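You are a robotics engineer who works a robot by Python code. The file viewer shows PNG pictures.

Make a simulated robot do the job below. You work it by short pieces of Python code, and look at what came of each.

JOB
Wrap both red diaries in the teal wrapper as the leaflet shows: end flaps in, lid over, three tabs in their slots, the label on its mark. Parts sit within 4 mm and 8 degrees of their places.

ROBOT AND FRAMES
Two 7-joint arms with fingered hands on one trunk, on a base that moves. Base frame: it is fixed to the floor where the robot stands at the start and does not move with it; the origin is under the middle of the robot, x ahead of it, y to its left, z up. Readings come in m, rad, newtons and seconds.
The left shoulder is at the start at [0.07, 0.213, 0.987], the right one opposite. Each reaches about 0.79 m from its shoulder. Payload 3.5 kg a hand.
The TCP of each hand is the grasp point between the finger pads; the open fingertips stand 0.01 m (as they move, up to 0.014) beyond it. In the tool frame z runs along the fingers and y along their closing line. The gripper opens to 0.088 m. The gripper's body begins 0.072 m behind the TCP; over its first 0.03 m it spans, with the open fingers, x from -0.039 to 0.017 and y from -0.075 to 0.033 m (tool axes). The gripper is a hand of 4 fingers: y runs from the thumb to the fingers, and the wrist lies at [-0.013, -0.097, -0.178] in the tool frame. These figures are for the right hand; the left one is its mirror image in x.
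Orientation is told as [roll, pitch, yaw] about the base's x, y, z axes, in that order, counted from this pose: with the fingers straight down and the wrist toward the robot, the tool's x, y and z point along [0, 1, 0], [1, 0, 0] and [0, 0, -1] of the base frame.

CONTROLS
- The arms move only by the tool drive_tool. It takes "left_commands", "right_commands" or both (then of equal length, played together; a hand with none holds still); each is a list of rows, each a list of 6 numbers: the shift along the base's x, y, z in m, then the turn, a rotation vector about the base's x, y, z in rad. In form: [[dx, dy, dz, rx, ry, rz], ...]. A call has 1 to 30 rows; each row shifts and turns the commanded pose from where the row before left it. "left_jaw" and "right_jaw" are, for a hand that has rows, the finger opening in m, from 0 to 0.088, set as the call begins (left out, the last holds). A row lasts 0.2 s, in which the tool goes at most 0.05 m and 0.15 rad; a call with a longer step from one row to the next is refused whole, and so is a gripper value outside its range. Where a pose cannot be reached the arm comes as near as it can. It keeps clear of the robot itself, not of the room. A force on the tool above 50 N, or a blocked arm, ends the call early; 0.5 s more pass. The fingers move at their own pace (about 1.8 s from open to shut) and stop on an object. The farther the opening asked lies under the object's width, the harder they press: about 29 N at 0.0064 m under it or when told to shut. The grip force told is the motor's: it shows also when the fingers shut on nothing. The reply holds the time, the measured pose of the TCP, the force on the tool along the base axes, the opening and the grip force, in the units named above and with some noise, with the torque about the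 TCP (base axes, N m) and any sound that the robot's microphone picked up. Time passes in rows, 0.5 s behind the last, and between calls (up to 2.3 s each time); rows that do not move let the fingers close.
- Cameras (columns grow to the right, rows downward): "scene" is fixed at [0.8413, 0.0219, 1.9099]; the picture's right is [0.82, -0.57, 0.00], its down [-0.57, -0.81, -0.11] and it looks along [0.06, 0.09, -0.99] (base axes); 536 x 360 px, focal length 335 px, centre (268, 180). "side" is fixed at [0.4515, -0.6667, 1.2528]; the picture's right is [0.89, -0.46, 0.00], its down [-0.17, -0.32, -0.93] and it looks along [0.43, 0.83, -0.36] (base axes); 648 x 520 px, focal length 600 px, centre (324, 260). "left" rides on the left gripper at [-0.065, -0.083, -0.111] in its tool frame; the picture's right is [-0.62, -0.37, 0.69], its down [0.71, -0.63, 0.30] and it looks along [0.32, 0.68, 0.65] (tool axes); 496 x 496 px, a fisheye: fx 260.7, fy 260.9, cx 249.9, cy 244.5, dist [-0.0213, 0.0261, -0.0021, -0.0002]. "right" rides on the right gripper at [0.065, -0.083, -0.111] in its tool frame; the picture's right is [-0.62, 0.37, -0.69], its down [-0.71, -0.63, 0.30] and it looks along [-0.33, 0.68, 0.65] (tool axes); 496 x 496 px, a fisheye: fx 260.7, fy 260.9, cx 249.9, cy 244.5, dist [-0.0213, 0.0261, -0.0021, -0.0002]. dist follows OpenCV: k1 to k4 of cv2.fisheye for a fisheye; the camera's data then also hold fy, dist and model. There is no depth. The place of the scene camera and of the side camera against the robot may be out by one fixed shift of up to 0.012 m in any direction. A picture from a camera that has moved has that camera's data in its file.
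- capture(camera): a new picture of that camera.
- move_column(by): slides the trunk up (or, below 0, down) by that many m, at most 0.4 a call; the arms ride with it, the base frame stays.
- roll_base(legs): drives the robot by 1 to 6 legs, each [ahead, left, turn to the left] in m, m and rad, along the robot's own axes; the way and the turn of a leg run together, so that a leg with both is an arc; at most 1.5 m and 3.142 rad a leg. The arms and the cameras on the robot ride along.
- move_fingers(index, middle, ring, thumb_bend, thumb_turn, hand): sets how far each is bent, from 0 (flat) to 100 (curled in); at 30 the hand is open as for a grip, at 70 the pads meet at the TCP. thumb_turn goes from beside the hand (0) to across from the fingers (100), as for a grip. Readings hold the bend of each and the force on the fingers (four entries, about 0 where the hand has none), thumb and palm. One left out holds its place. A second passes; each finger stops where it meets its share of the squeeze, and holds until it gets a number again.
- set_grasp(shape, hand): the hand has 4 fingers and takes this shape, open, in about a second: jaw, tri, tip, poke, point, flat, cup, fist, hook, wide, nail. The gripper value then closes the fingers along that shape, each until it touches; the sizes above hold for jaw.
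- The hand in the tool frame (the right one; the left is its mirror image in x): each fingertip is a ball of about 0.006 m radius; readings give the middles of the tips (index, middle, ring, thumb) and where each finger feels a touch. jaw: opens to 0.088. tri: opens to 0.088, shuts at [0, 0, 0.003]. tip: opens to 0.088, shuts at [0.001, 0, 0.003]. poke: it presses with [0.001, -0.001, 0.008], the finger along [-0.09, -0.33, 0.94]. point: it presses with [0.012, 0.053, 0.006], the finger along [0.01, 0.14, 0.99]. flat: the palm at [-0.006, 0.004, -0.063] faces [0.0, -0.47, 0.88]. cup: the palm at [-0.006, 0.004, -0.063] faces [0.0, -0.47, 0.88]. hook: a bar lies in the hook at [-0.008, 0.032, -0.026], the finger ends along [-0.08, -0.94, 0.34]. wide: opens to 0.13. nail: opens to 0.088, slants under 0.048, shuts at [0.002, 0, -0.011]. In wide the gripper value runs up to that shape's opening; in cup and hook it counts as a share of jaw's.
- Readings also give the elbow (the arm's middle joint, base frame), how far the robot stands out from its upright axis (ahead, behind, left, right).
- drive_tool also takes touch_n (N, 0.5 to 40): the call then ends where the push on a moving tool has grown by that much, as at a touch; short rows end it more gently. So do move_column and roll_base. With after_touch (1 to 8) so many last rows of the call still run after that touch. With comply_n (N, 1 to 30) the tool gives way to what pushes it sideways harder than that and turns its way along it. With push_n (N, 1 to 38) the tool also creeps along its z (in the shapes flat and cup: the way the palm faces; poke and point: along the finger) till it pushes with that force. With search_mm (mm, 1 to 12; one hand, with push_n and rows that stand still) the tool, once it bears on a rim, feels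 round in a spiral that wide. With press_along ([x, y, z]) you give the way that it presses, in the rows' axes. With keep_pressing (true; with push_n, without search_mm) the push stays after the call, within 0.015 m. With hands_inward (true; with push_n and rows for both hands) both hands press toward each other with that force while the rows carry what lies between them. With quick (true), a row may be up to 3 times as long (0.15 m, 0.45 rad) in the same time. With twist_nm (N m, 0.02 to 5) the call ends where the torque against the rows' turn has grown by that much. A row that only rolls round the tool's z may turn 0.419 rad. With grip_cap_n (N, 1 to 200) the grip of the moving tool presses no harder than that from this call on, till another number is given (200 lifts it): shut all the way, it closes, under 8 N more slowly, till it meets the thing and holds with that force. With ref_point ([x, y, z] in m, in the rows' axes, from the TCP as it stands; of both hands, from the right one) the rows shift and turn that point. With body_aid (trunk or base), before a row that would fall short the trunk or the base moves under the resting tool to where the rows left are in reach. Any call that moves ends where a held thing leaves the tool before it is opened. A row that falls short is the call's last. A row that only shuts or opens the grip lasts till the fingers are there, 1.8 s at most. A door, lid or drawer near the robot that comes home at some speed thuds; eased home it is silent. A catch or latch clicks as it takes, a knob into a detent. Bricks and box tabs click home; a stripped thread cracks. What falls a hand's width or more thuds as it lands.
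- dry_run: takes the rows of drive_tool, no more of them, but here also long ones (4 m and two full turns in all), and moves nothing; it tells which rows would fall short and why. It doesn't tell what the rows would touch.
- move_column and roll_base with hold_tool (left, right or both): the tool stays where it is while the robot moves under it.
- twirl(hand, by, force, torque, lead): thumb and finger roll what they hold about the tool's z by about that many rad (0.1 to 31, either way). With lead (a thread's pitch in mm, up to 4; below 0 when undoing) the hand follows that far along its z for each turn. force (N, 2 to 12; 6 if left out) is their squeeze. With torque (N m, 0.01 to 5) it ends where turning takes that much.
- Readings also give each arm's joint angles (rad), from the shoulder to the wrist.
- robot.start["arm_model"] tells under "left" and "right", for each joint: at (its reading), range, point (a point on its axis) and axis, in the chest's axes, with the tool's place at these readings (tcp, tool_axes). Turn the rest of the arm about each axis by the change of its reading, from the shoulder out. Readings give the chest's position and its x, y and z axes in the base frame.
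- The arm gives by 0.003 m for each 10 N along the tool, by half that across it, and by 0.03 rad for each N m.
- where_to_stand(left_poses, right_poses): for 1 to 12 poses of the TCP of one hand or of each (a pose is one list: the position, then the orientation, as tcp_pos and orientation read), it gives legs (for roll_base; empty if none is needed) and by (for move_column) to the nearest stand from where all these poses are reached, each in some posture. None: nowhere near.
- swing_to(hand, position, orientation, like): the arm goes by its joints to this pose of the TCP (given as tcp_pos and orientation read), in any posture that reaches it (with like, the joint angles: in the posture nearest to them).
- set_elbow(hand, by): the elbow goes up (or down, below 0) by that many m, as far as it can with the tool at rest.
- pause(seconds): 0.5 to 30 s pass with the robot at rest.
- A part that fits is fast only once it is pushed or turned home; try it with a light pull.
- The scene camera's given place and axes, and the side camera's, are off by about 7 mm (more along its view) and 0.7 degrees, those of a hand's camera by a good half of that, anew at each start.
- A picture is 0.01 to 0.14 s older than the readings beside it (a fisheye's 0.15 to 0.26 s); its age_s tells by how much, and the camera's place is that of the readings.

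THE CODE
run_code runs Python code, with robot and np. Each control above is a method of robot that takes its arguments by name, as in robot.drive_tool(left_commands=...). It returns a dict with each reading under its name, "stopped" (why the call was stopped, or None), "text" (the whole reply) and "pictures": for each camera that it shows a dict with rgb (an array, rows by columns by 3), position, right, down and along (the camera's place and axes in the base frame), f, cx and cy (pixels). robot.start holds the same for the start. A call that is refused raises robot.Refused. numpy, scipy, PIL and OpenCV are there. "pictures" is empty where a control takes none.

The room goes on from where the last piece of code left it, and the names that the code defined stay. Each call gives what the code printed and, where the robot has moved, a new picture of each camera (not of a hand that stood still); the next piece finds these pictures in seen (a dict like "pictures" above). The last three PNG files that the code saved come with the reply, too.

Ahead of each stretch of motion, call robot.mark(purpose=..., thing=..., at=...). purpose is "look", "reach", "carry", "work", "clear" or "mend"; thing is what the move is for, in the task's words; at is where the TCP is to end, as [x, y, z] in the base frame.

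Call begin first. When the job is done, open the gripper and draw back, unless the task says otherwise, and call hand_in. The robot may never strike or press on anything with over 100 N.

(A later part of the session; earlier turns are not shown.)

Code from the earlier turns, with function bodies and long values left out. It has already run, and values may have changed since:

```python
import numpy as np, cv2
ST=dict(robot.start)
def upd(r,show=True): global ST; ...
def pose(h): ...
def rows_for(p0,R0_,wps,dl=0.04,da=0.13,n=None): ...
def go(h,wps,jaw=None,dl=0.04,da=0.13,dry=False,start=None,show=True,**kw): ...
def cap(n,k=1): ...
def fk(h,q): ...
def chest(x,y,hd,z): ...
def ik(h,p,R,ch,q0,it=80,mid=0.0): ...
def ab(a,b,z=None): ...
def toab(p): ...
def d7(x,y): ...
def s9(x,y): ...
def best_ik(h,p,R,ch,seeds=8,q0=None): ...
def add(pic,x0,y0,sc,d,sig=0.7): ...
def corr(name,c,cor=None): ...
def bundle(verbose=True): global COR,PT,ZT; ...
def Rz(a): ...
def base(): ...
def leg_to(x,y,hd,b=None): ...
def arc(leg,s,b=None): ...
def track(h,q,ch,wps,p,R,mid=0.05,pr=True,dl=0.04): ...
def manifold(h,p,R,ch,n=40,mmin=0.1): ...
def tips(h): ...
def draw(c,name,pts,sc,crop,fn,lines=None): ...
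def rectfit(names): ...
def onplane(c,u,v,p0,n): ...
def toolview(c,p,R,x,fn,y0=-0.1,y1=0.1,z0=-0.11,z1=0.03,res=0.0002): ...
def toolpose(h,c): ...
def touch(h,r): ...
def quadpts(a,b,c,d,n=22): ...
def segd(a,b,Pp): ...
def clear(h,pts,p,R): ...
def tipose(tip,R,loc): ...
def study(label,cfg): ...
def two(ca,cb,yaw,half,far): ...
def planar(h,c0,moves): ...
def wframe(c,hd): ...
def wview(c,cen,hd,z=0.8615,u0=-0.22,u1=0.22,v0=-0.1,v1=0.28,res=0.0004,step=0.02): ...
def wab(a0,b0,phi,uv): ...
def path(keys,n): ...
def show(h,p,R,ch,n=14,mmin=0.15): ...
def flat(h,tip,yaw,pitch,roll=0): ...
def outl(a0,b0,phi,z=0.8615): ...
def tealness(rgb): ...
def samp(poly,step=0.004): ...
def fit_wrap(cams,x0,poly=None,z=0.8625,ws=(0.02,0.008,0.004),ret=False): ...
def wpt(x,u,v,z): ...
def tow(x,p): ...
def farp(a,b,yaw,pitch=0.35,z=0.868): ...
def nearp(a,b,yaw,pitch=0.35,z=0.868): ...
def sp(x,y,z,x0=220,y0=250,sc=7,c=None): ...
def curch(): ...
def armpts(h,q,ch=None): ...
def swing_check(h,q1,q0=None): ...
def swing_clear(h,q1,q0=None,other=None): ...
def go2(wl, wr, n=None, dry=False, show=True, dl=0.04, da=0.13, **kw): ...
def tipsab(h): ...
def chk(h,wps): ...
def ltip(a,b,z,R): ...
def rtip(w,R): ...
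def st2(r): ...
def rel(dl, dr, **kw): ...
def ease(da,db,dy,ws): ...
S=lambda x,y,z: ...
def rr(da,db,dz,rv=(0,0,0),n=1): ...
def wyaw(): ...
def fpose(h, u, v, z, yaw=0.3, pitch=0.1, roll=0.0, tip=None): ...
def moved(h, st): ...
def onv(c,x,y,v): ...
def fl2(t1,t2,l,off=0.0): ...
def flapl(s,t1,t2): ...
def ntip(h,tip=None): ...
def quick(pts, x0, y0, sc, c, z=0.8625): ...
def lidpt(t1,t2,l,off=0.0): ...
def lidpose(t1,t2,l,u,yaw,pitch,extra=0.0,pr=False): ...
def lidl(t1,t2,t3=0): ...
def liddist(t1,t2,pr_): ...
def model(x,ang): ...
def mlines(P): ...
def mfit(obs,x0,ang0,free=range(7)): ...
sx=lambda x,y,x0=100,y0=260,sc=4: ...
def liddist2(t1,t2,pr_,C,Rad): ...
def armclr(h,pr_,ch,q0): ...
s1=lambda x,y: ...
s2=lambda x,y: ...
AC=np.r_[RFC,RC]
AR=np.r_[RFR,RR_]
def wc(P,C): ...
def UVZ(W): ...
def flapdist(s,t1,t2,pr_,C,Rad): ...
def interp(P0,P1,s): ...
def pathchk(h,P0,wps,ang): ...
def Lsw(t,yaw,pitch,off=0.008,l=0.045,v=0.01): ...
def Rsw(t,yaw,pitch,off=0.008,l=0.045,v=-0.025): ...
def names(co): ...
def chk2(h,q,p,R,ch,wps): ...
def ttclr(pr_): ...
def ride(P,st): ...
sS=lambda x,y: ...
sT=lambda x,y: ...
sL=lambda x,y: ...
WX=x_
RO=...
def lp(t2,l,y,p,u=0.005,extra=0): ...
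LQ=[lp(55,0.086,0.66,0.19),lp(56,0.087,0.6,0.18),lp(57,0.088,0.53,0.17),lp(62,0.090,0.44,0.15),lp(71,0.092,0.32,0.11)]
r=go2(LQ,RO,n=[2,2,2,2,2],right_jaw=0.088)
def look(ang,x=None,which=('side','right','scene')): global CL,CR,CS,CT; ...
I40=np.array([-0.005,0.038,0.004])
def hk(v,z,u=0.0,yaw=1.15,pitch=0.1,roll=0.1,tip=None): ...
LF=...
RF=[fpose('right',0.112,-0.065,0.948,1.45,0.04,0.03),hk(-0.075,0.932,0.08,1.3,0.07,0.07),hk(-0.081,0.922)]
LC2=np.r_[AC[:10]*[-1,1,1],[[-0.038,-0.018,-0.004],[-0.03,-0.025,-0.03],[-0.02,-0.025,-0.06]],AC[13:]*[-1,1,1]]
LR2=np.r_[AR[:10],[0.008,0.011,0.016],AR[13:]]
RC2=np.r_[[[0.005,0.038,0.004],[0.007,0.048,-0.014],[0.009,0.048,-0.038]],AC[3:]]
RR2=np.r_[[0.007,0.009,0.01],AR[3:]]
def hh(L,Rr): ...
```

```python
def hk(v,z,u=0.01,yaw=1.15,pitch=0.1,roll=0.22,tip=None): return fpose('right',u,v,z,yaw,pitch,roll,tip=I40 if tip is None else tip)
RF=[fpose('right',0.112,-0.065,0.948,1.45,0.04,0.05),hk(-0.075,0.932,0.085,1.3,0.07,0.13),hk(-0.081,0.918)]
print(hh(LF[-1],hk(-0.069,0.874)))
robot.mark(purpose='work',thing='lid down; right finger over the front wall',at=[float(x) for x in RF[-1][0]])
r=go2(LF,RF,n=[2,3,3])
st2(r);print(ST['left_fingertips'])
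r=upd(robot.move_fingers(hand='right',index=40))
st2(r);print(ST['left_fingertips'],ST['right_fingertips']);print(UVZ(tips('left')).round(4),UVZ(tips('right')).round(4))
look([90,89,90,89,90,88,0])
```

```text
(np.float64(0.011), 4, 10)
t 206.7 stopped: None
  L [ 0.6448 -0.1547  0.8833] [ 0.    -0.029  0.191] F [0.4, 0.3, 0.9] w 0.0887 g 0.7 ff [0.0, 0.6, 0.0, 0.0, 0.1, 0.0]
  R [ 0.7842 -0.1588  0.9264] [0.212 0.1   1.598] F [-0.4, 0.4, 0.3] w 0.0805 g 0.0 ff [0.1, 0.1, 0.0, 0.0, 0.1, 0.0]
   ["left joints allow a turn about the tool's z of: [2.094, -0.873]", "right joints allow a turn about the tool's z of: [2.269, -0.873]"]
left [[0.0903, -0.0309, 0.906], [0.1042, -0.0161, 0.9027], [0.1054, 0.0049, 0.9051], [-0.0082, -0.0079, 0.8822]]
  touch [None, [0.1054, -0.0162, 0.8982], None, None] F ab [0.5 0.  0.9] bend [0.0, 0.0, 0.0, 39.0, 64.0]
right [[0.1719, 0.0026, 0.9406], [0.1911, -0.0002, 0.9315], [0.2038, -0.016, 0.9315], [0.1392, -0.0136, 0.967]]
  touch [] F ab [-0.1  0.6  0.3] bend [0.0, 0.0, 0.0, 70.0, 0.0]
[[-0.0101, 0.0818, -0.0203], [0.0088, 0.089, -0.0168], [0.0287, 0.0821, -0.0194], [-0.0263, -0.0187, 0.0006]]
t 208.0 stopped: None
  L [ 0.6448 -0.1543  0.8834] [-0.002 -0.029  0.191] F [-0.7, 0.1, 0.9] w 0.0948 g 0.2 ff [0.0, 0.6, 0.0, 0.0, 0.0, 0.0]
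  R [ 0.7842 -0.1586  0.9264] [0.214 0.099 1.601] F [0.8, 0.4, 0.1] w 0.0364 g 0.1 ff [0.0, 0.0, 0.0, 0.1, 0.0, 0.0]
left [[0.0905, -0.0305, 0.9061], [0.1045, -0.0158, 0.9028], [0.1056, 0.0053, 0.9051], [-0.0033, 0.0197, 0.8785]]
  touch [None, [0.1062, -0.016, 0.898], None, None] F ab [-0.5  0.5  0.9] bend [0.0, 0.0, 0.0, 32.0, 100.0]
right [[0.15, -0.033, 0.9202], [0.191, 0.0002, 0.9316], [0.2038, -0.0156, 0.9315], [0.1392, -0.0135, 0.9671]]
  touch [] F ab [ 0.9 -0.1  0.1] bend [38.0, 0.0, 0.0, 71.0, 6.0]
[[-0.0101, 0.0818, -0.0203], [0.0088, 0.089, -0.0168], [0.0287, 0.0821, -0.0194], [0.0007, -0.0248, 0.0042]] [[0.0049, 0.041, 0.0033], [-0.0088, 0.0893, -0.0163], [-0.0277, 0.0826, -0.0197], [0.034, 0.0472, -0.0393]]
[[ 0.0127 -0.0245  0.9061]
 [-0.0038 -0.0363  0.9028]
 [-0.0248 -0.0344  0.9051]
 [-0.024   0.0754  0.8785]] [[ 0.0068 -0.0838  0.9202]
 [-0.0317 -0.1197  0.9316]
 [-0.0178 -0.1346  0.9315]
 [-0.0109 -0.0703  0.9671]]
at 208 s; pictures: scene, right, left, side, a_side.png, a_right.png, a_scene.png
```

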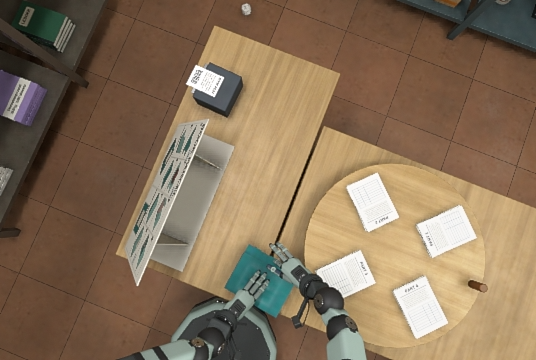

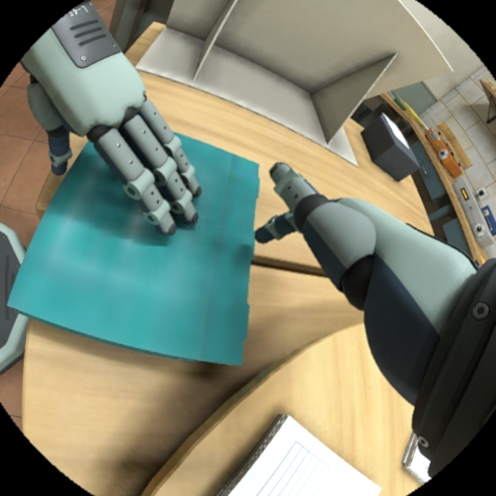

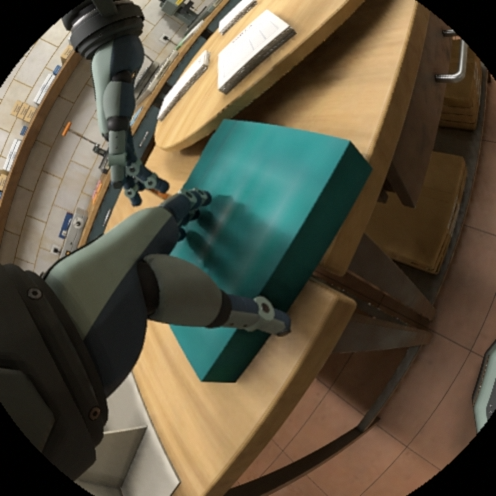

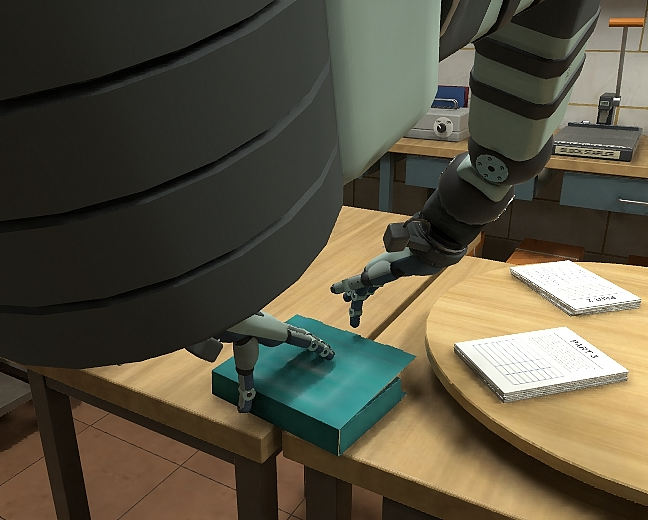

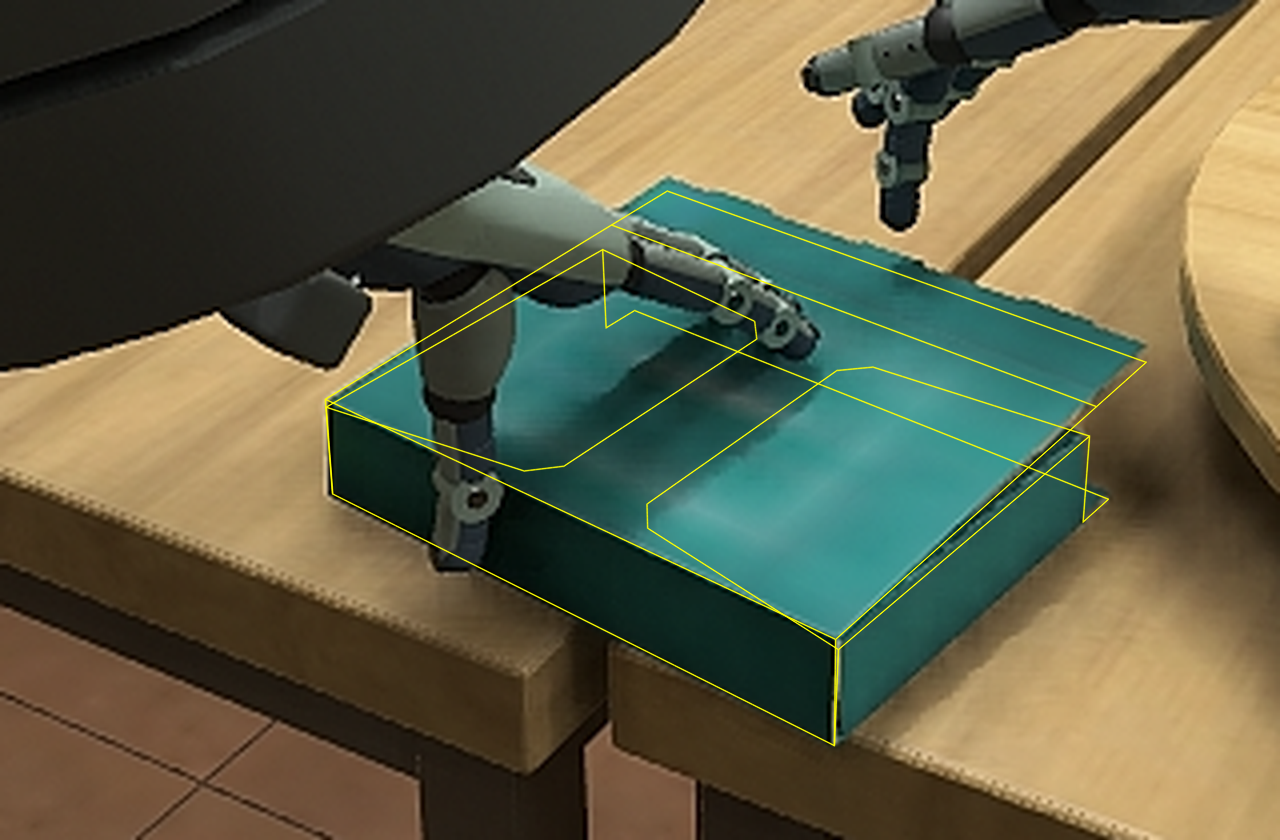

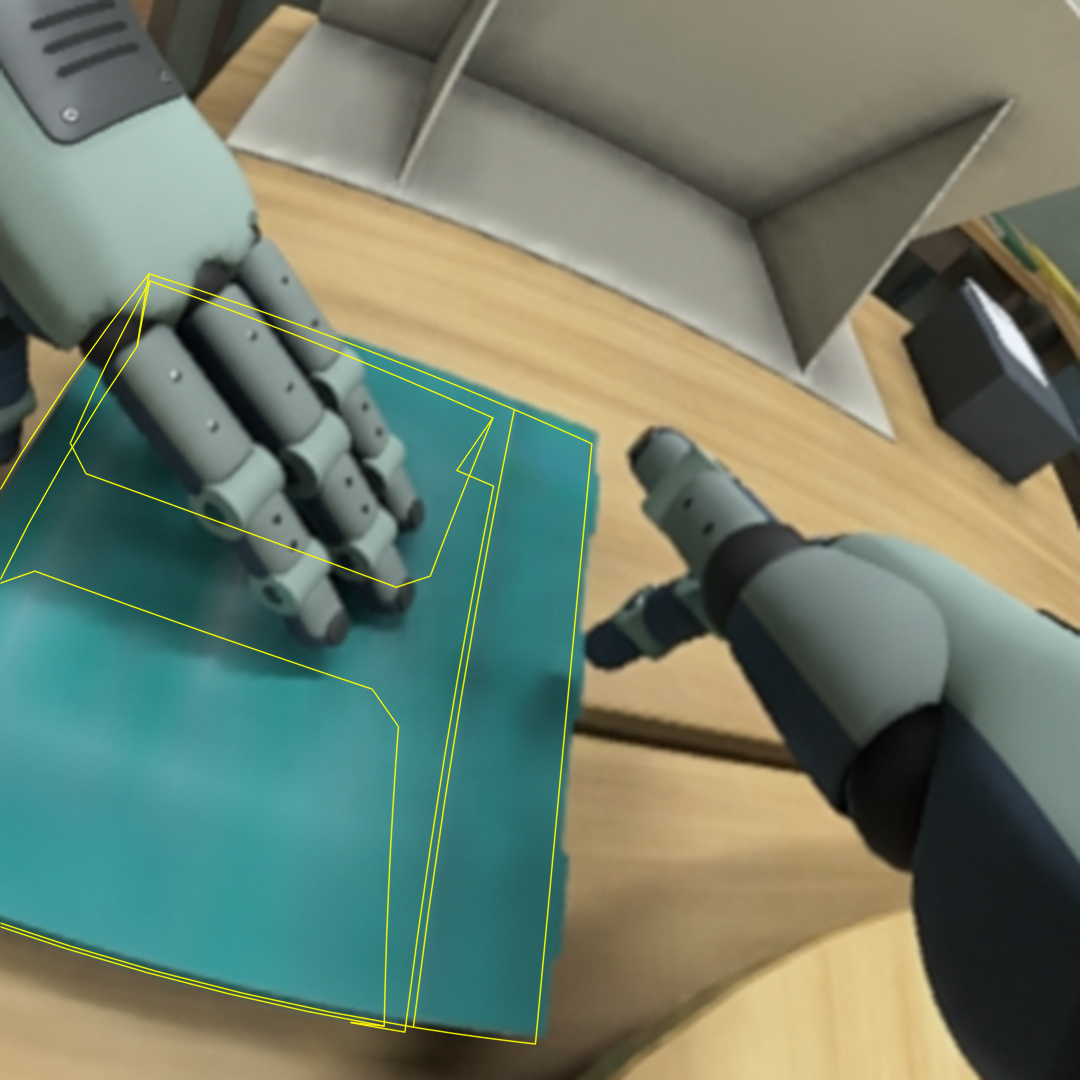

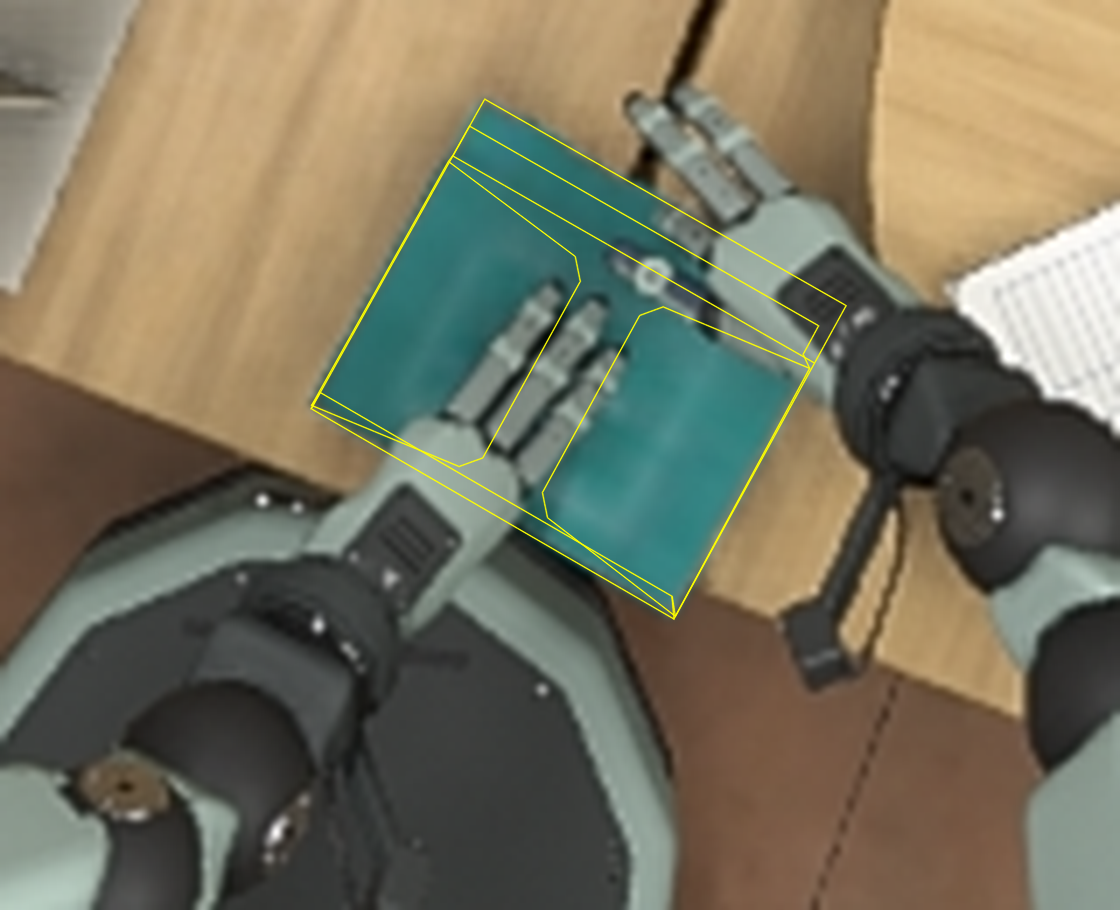

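```python
TL=tips('left');TRt=tips('right')
draw(CS,'side',[TL[3],TL[1],TRt[0]],8,(215,300,375,430),'/tmp/a_side.png')
draw(CL,'left',[TL[3],TL[1],TRt[0]],5,(120,160,330,370),'/tmp/a_left.png',mlines(model(WX,[90,89,90,89,90,88,0])))
print(r['text'])
```

```text
t: 208.0
left_tcp_pos: [0.6448, -0.1543, 0.8834]
left_orientation: [-0.002, -0.029, 0.191]
left_contact_force: [-0.7, 0.1, 0.9]
left_mean force: [-0.03, -0.01, 0.56]
left_wrist_torque: [-0.01, -0.03, -0.02]
left_width: 0.0948
left_gripper_force: 0.2
left_shape: fingers
left_bend: [0.0, 0.0, 0.0, 32.0, 100.0]
left_finger forces: [0.0, 0.6, 0.0, 0.0, 0.0, 0.0]
left_fingertips: [[-0.0101, 0.0818, -0.0203], [0.0088, 0.089, -0.0168], [0.0287, 0.0821, -0.0194], [0.0007, -0.0248, 0.0042]]
left_touch: [-, [0.0093, 0.0905, -0.012], -, -]
left_joint angles: [1.784, -0.101, 0.813, 1.672, 0.459, 0.463, -0.518]
left_elbow: [0.3841, -0.0593, 1.28]
right_tcp_pos: [0.7842, -0.1586, 0.9264]
right_orientation: [0.214, 0.099, 1.601]
right_contact_force: [0.8, 0.4, 0.1]
right_mean force: [0.02, 0.01, 0.41]
right_wrist_torque: [0.0, -0.02, -0.03]
right_width: 0.0364
right_gripper_force: 0.1
right_shape: fingers
right_bend: [38.0, 0.0, 0.0, 71.0, 6.0]
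right_finger forces: [0.0, 0.0, 0.0, 0.1, 0.0, 0.0]
right_fingertips: [[0.0049, 0.041, 0.0033], [-0.0088, 0.0893, -0.0163], [-0.0277, 0.0826, -0.0197], [0.034, 0.0472, -0.0393]]
right_joint angles: [1.983, 0.405, 0.164, 1.41, -0.288, -0.436, -0.878]
right_elbow: [0.7214, -0.4037, 1.3247]
trunk travel left (down, up): [-0.802, 0.038]
robot x, y, heading: [0.2583, -0.4302, 0.83]
stands out: [0.646, 0.265, 0.271, 0.39]
chest position: [0.2636, -0.429, 1.2386]
chest axes: [[0.6745, 0.7383, -0.0037], [-0.7383, 0.6745, 0.0012], [0.0034, 0.0019, 1.0]]
at 208 s; pictures: a_side.png, a_left.png
```

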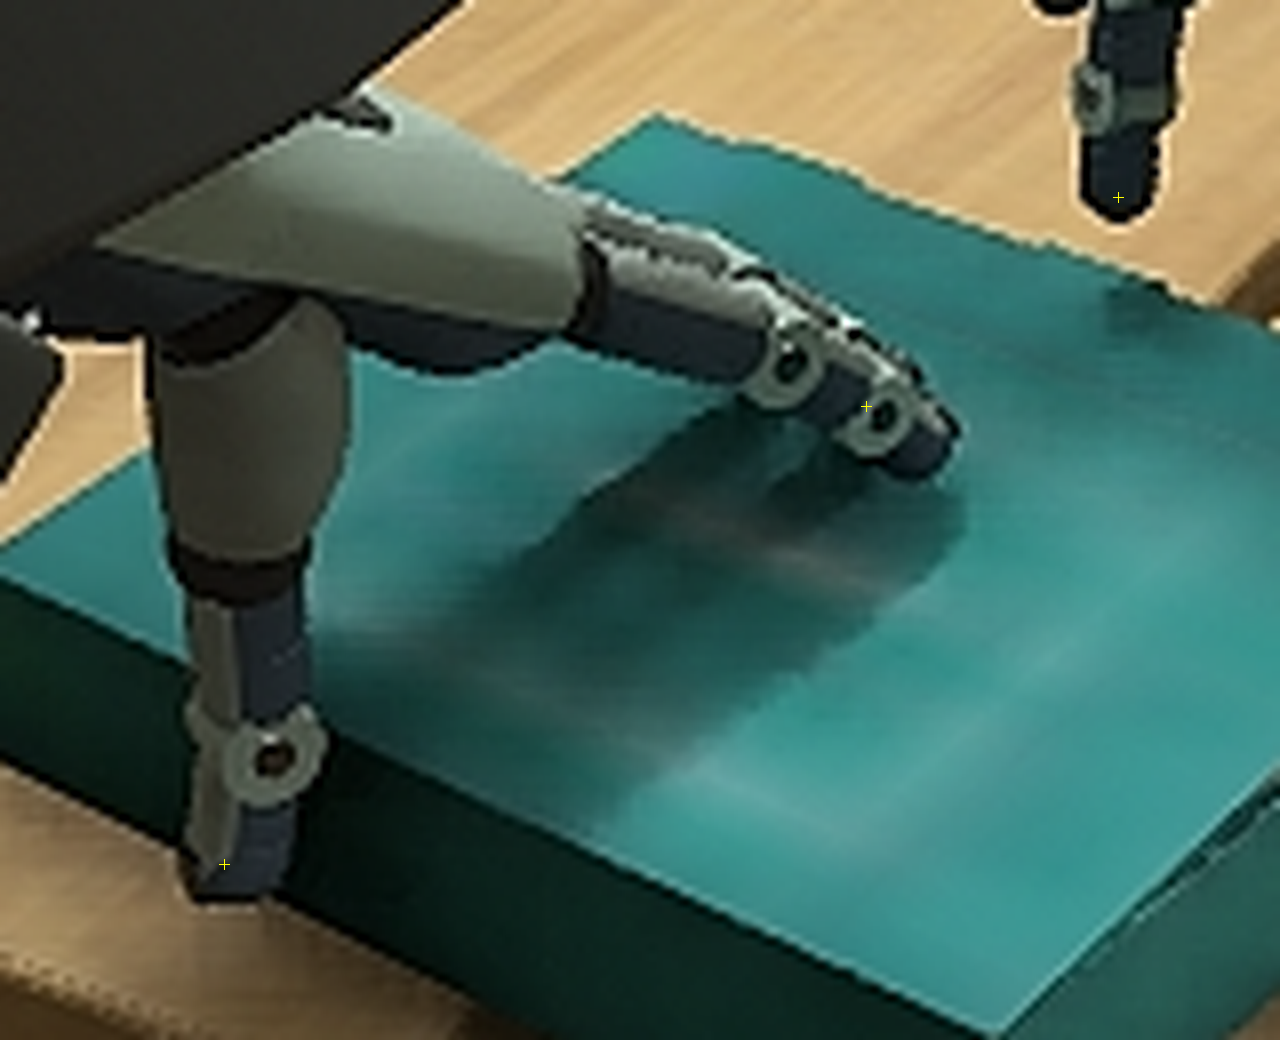

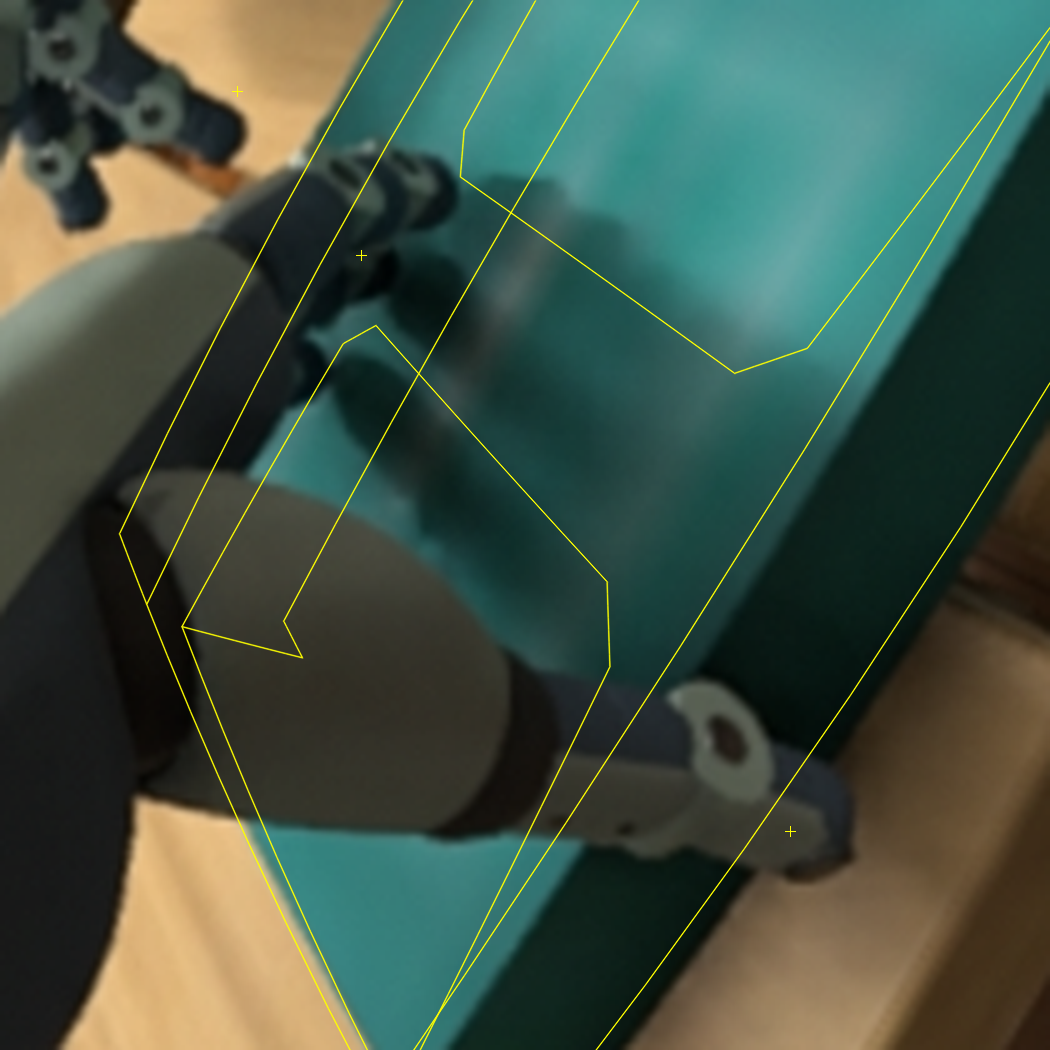

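```python
I40=np.array([-0.005,0.040,0.0036])
def fw(al,lift=0.0,l3=0.019,u=-0.012,dv=0.0):
    a=np.radians(al);v=-0.062-l3*np.cos(a)-0.0068*np.sin(a)+dv;z=0.892-l3*np.sin(a)+0.0068*np.cos(a)+lift
    return hk(v,z,u)
FW=[fw(0,0.009),fw(0),fw(20),fw(40),fw(60,0.001)]
print([hh(pose('left'),w) for w in FW+[fw(90,0.003)]])
robot.mark(purpose='work',thing='front wall down',at=[float(x) for x in fw(90,0.003)[0]])
r=go('right',[(w[0],w[1],2) for w in FW])
st2(r);print(ST['left_fingertips'][3],ST['right_fingertips'][0]);print(UVZ(tips('left')).round(4),UVZ(tips('right')).round(4))
look([90,89,90,89,90,90,55])
```

```text
[(np.float64(0.031), 4, 0), (np.float64(0.03), 4, 0), (np.float64(0.032), 7, 10), (np.float64(0.026), 7, 10), (np.float64(0.02), 7, 10), (np.float64(0.011), 7, 10)]
t 210.5 stopped: None
  L [ 0.6451 -0.1523  0.8838] [-0.004 -0.024  0.19 ] F [-0.8, -0.9, -0.5] w 0.0976 g 0.1 ff [0.0, 0.0, 0.0, 0.1, 0.1, 0.0]
  R [ 0.7711 -0.1428  0.8866] [0.219 0.091 1.584] F [1.4, 1.0, 3.3] w 0.035 g 1.7 ff [3.6, 0.0, 0.0, 0.0, 0.0, 0.0]
   ["right joints allow a turn about the tool's z of: [2.094, -0.873]"]
left [[0.092, -0.029, 0.9061], [0.1059, -0.0144, 0.9027], [0.1071, 0.0067, 0.905], [-0.004, 0.0234, 0.8784]]
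  touch [] F ab [-1.2 -0.3 -0.5] bend [0.0, 0.0, 0.0, 24.0, 100.0]
right [[0.1527, -0.0101, 0.8831], [0.1899, 0.0195, 0.8924], [0.2025, 0.0035, 0.8923], [0.1379, 0.0064, 0.9279]]
  touch [[0.1501, -0.0057, 0.8775], None, None, None] F ab [1.7 0.1 3.3] bend [36.0, 0.0, 0.0, 71.0, 6.0]
[0.0019, -0.0276, 0.0047] [0.0034, 0.0454, 0.0001]
[[ 0.011  -0.0257  0.9061]
 [-0.0054 -0.0375  0.9027]
 [-0.0264 -0.0357  0.905 ]
 [-0.0275  0.0767  0.8784]] [[-0.0162 -0.0832  0.8831]
 [-0.0507 -0.116   0.8924]
 [-0.0366 -0.1306  0.8923]
 [-0.0304 -0.0663  0.9279]]
at 211 s; pictures: scene, right, left, side, a_side.png, a_right.png, a_scene.png
```

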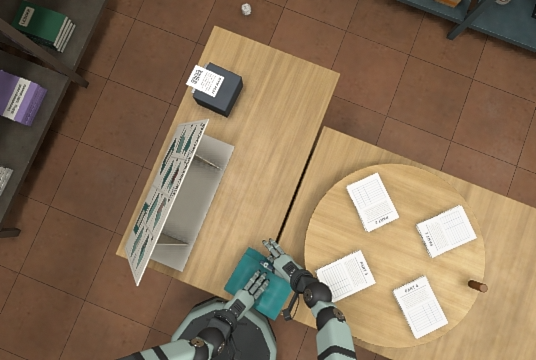

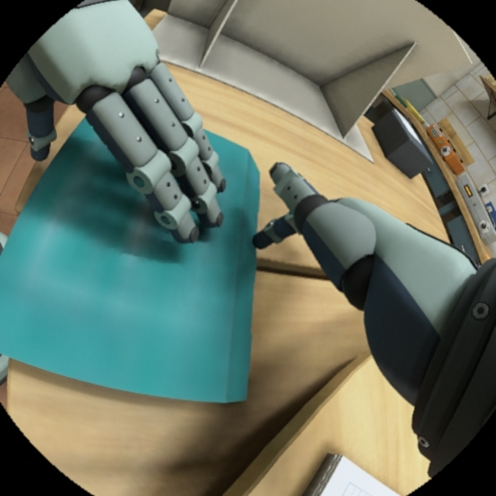

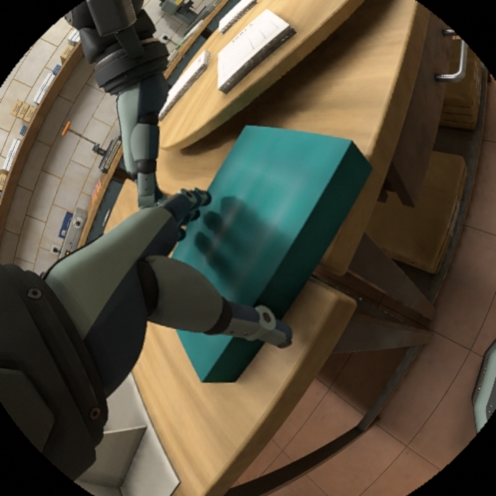

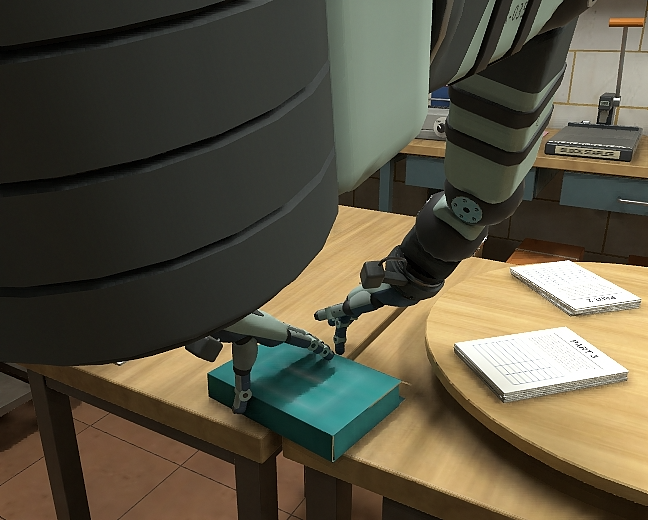

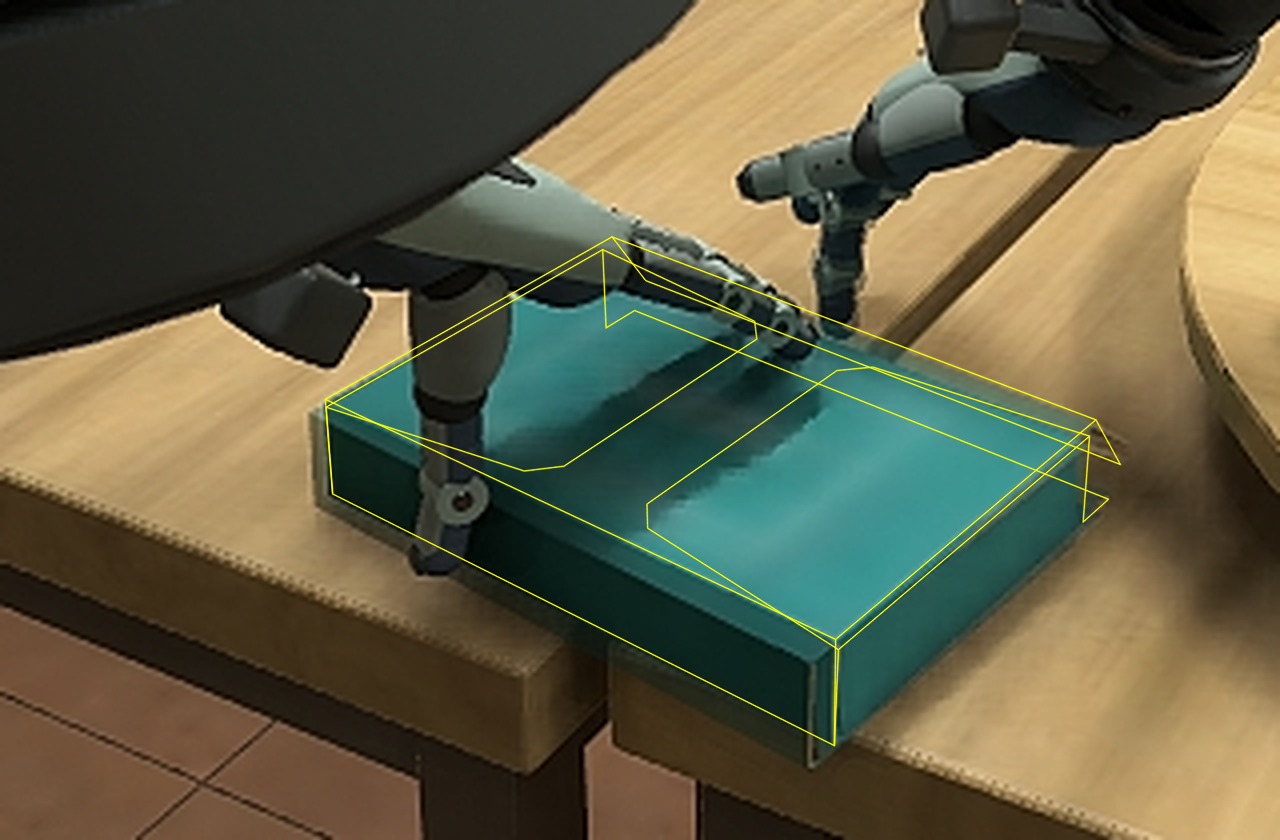

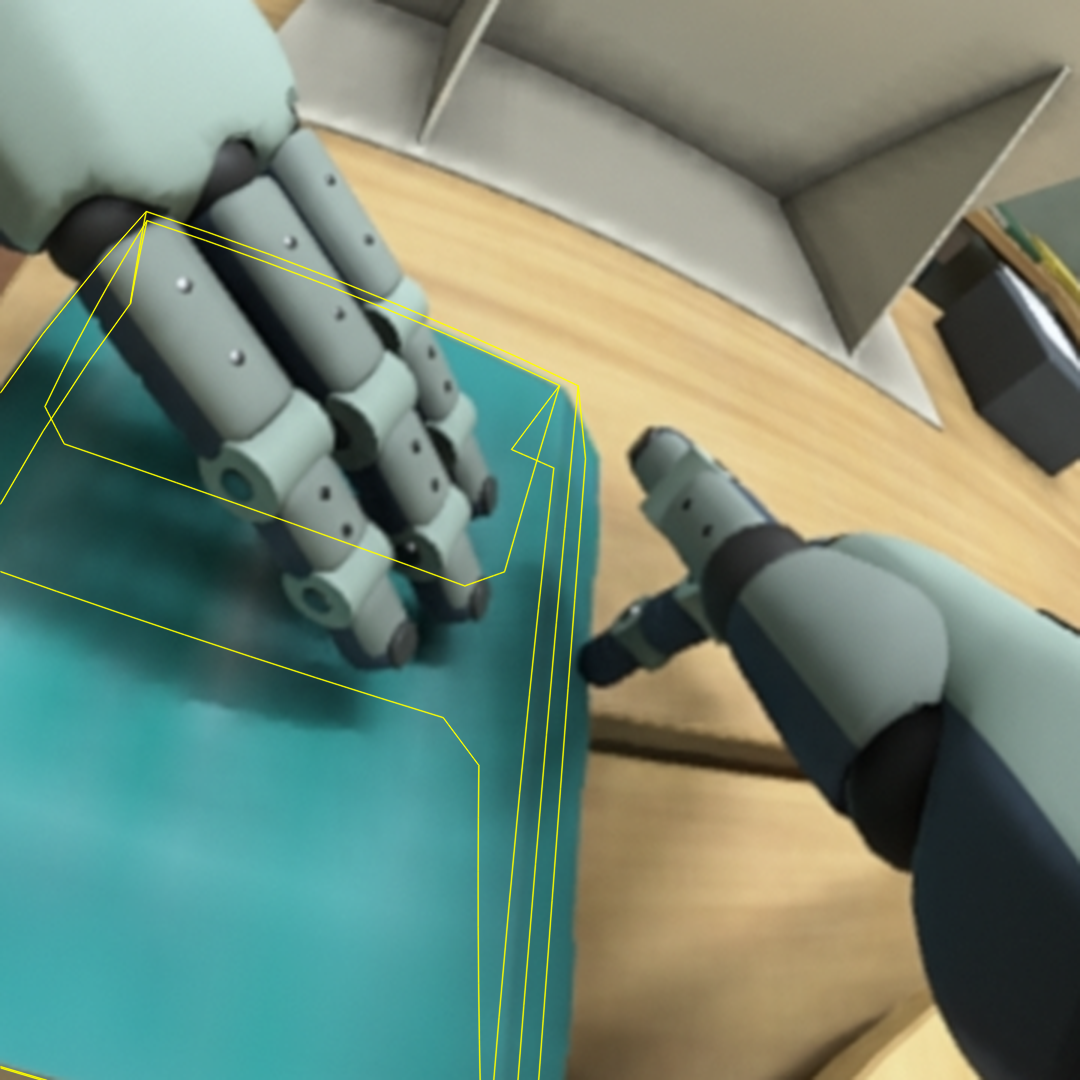

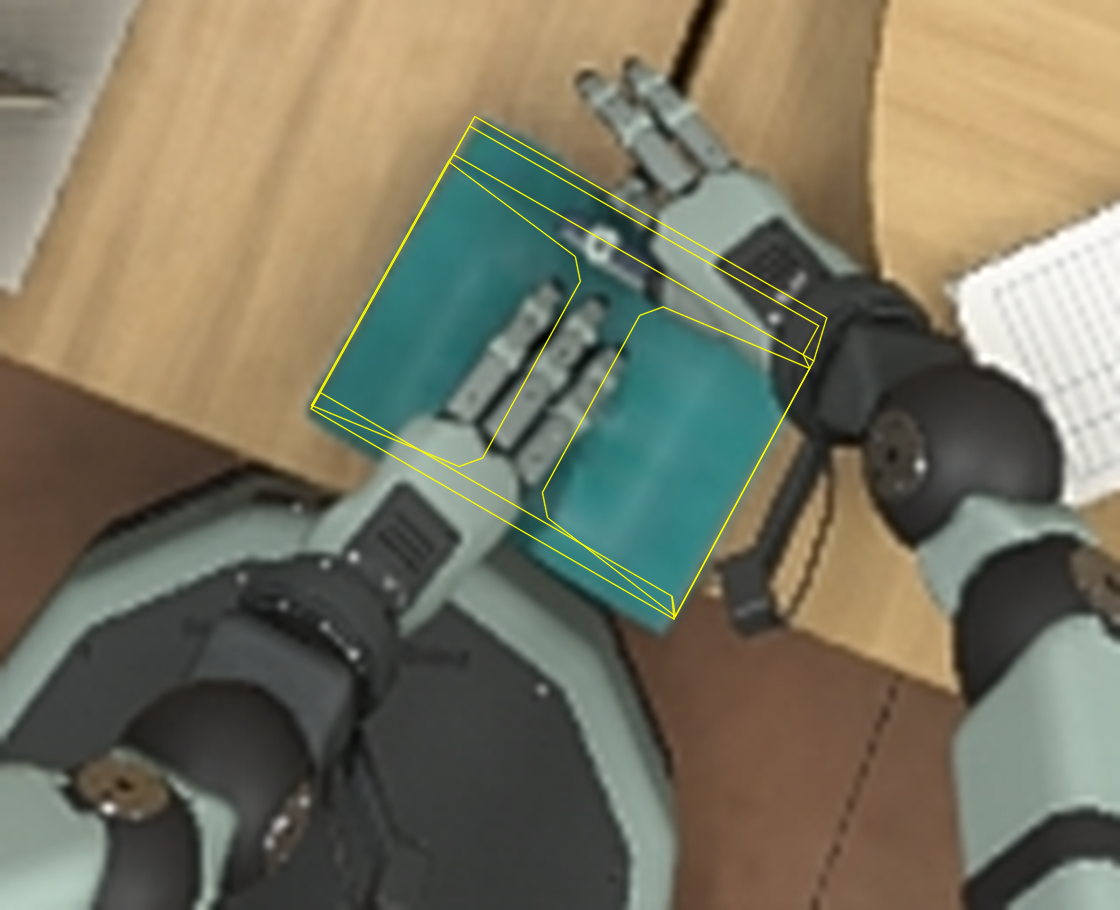

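```python
look([90,89,90,89,90,90,50],which=('side','left','right'))
draw(CS,'side',None,8,(290,340,430,470),'/tmp/a_side.png')
```

```text
at 211 s; pictures: a_left.png, a_right.png, a_side.png
```

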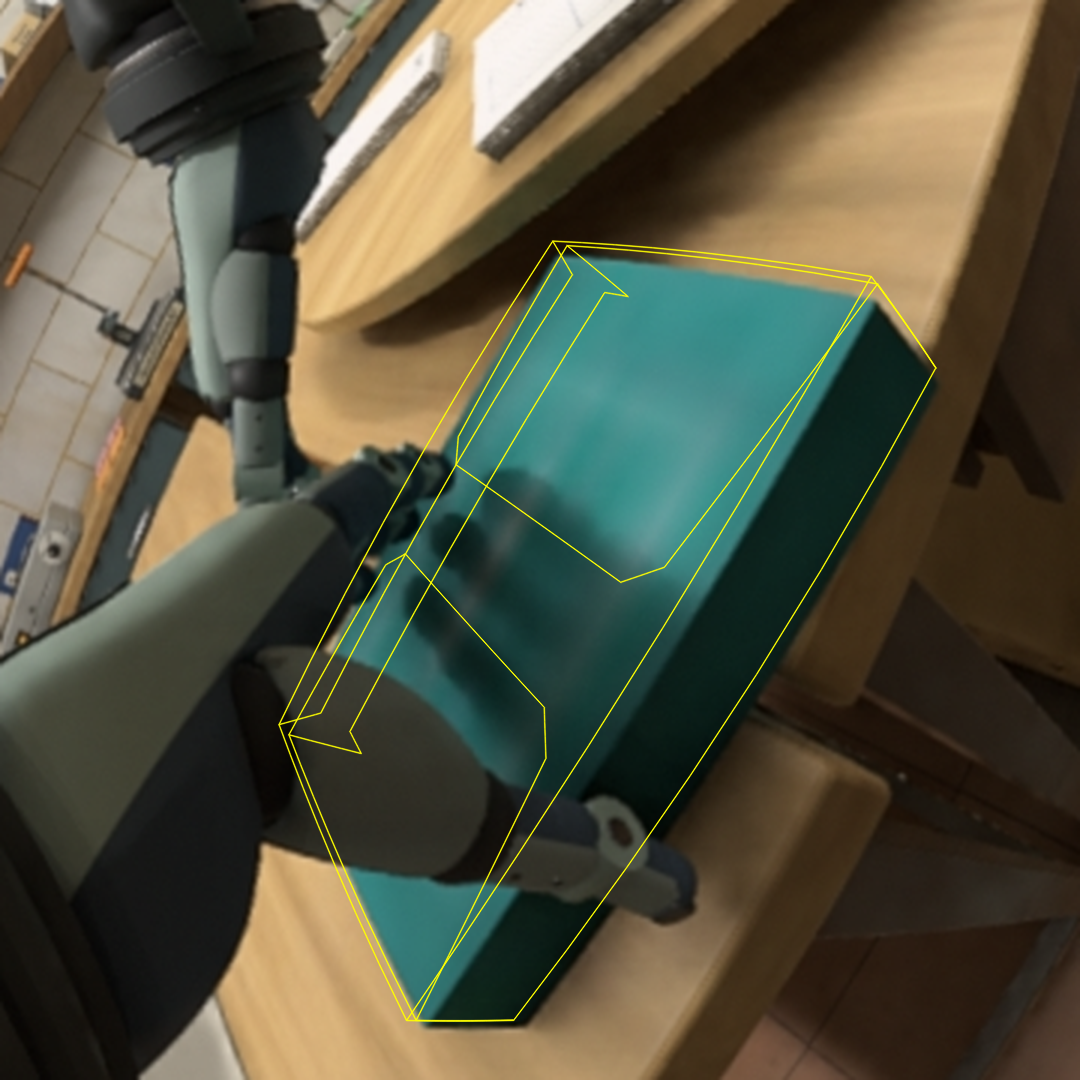

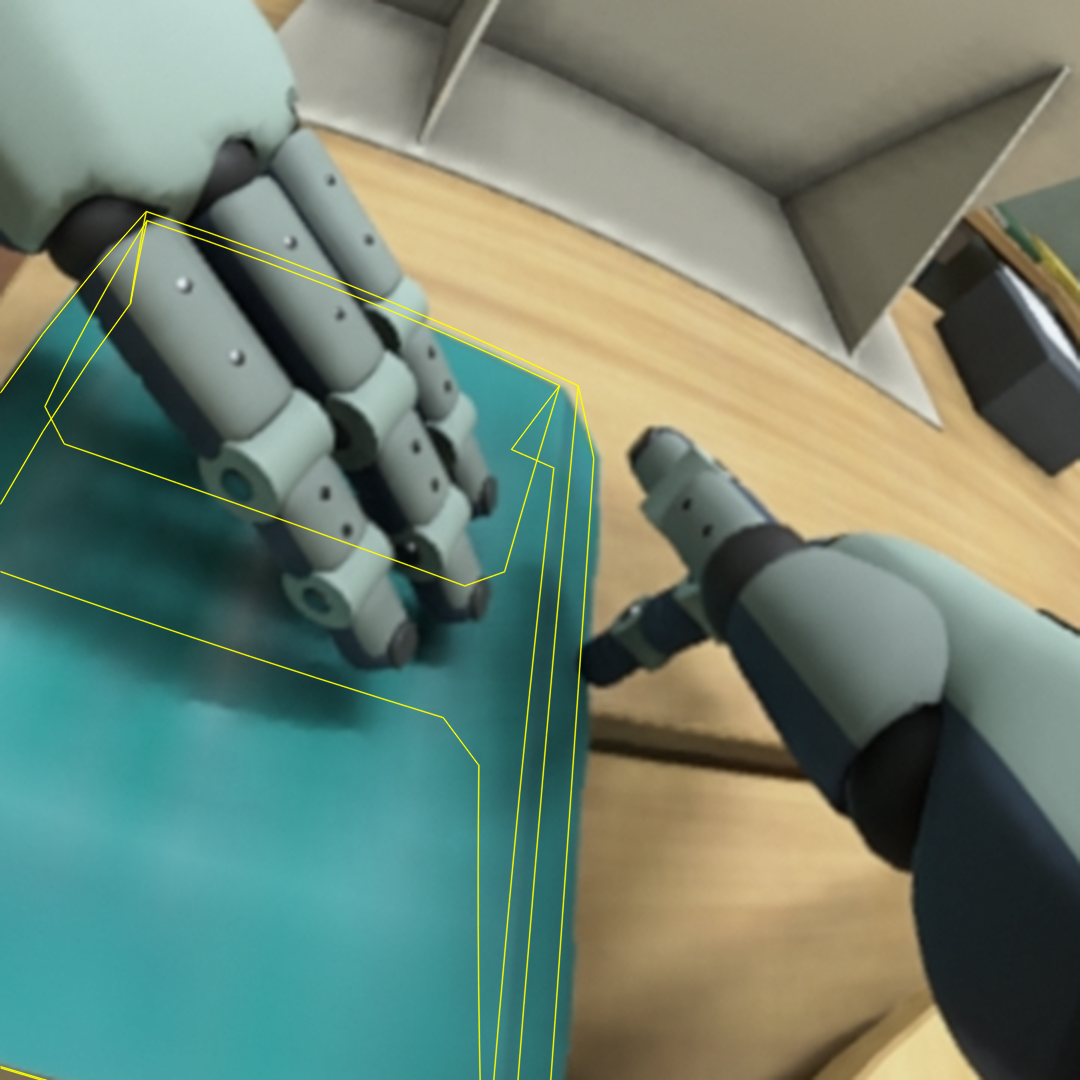

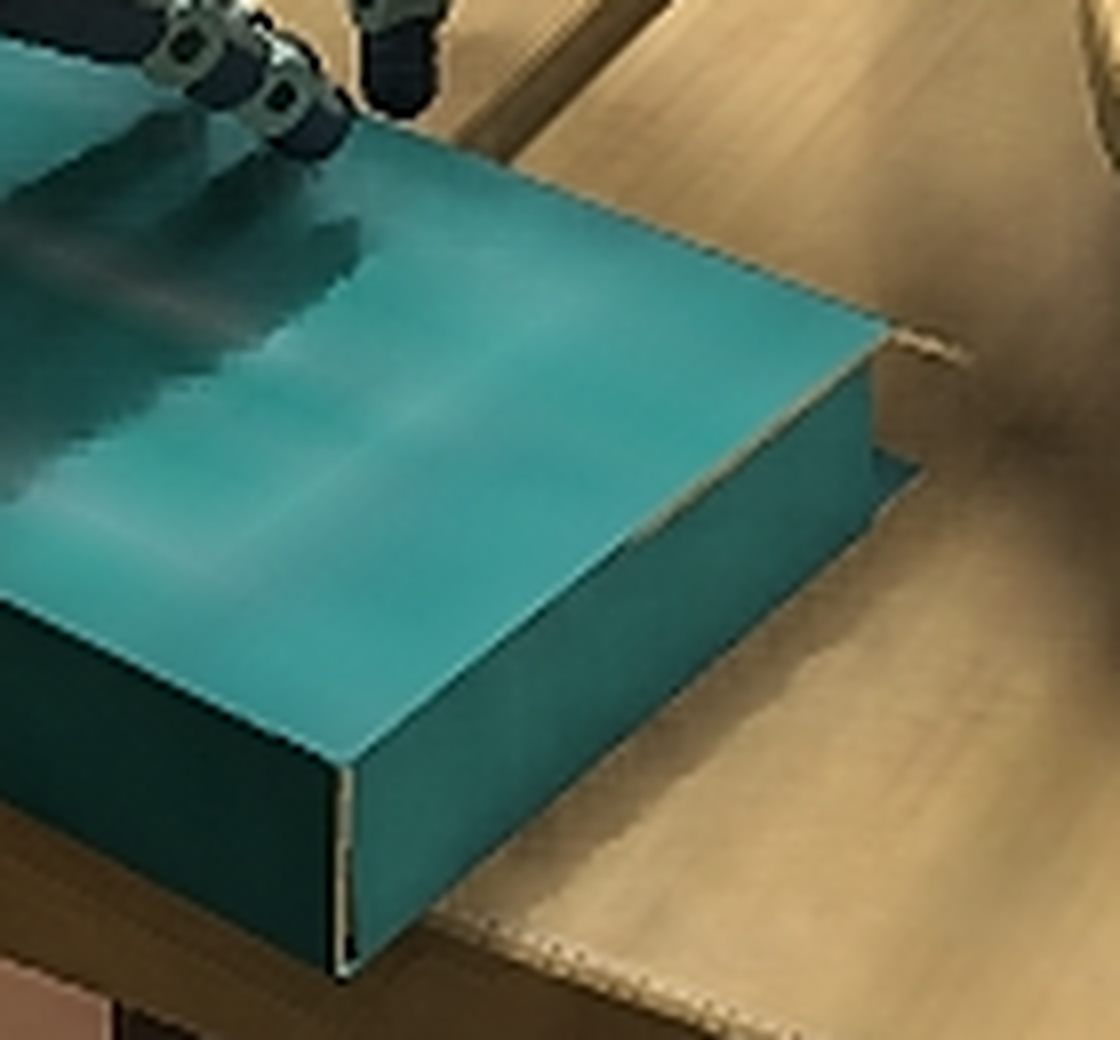

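```python
r=upd(robot.pause(seconds=0.8))
st2(r);print(ST['left_fingertips'][3],ST['right_fingertips'][0]);print(UVZ(tips('left')).round(4),UVZ(tips('right')).round(4))
look([90,89,90,89,90,90,45],which=('side','left','scene'))
```

```text
t 211.6 stopped: None
  L [ 0.6451 -0.1524  0.8839] [-0.004 -0.024  0.19 ] F [0.3, -0.1, 0.3] w 0.1024 g 0.0 ff [0.0, 0.0, 0.0, 0.0, 0.0, 0.1]
  R [ 0.7701 -0.143   0.8853] [0.222 0.094 1.587] F [0.1, 1.3, 2.3] w 0.0371 g 1.1 ff [2.7, 0.1, 0.0, 0.0, 0.0, 0.0]
left [[0.0919, -0.0291, 0.9062], [0.1058, -0.0145, 0.9028], [0.107, 0.0066, 0.9051], [-0.0106, 0.0238, 0.8789]]
  touch [] F ab [ 0.2 -0.2  0.3] bend [0.0, 0.0, 0.0, 23.0, 100.0]
right [[0.1455, -0.015, 0.8794], [0.1888, 0.02, 0.8908], [0.2014, 0.0041, 0.8906], [0.137, 0.0068, 0.9265]]
  touch [[0.1446, -0.0102, 0.8741], None, None, None] F ab [0.8 1.  2.3] bend [41.0, 0.0, 0.0, 71.0, 6.0]
[-0.0002, -0.0338, 0.0042] [0.005, 0.0378, 0.0035]
[[ 0.0111 -0.0257  0.9062]
 [-0.0053 -0.0374  0.9028]
 [-0.0264 -0.0357  0.9051]
 [-0.0269  0.0832  0.8789]] [[-0.0103 -0.0768  0.8794]
 [-0.0511 -0.1148  0.8908]
 [-0.037  -0.1295  0.8906]
 [-0.0307 -0.0653  0.9265]]
at 212 s; pictures: scene, left, side, a_side.png, a_left.png, a_scene.png
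```

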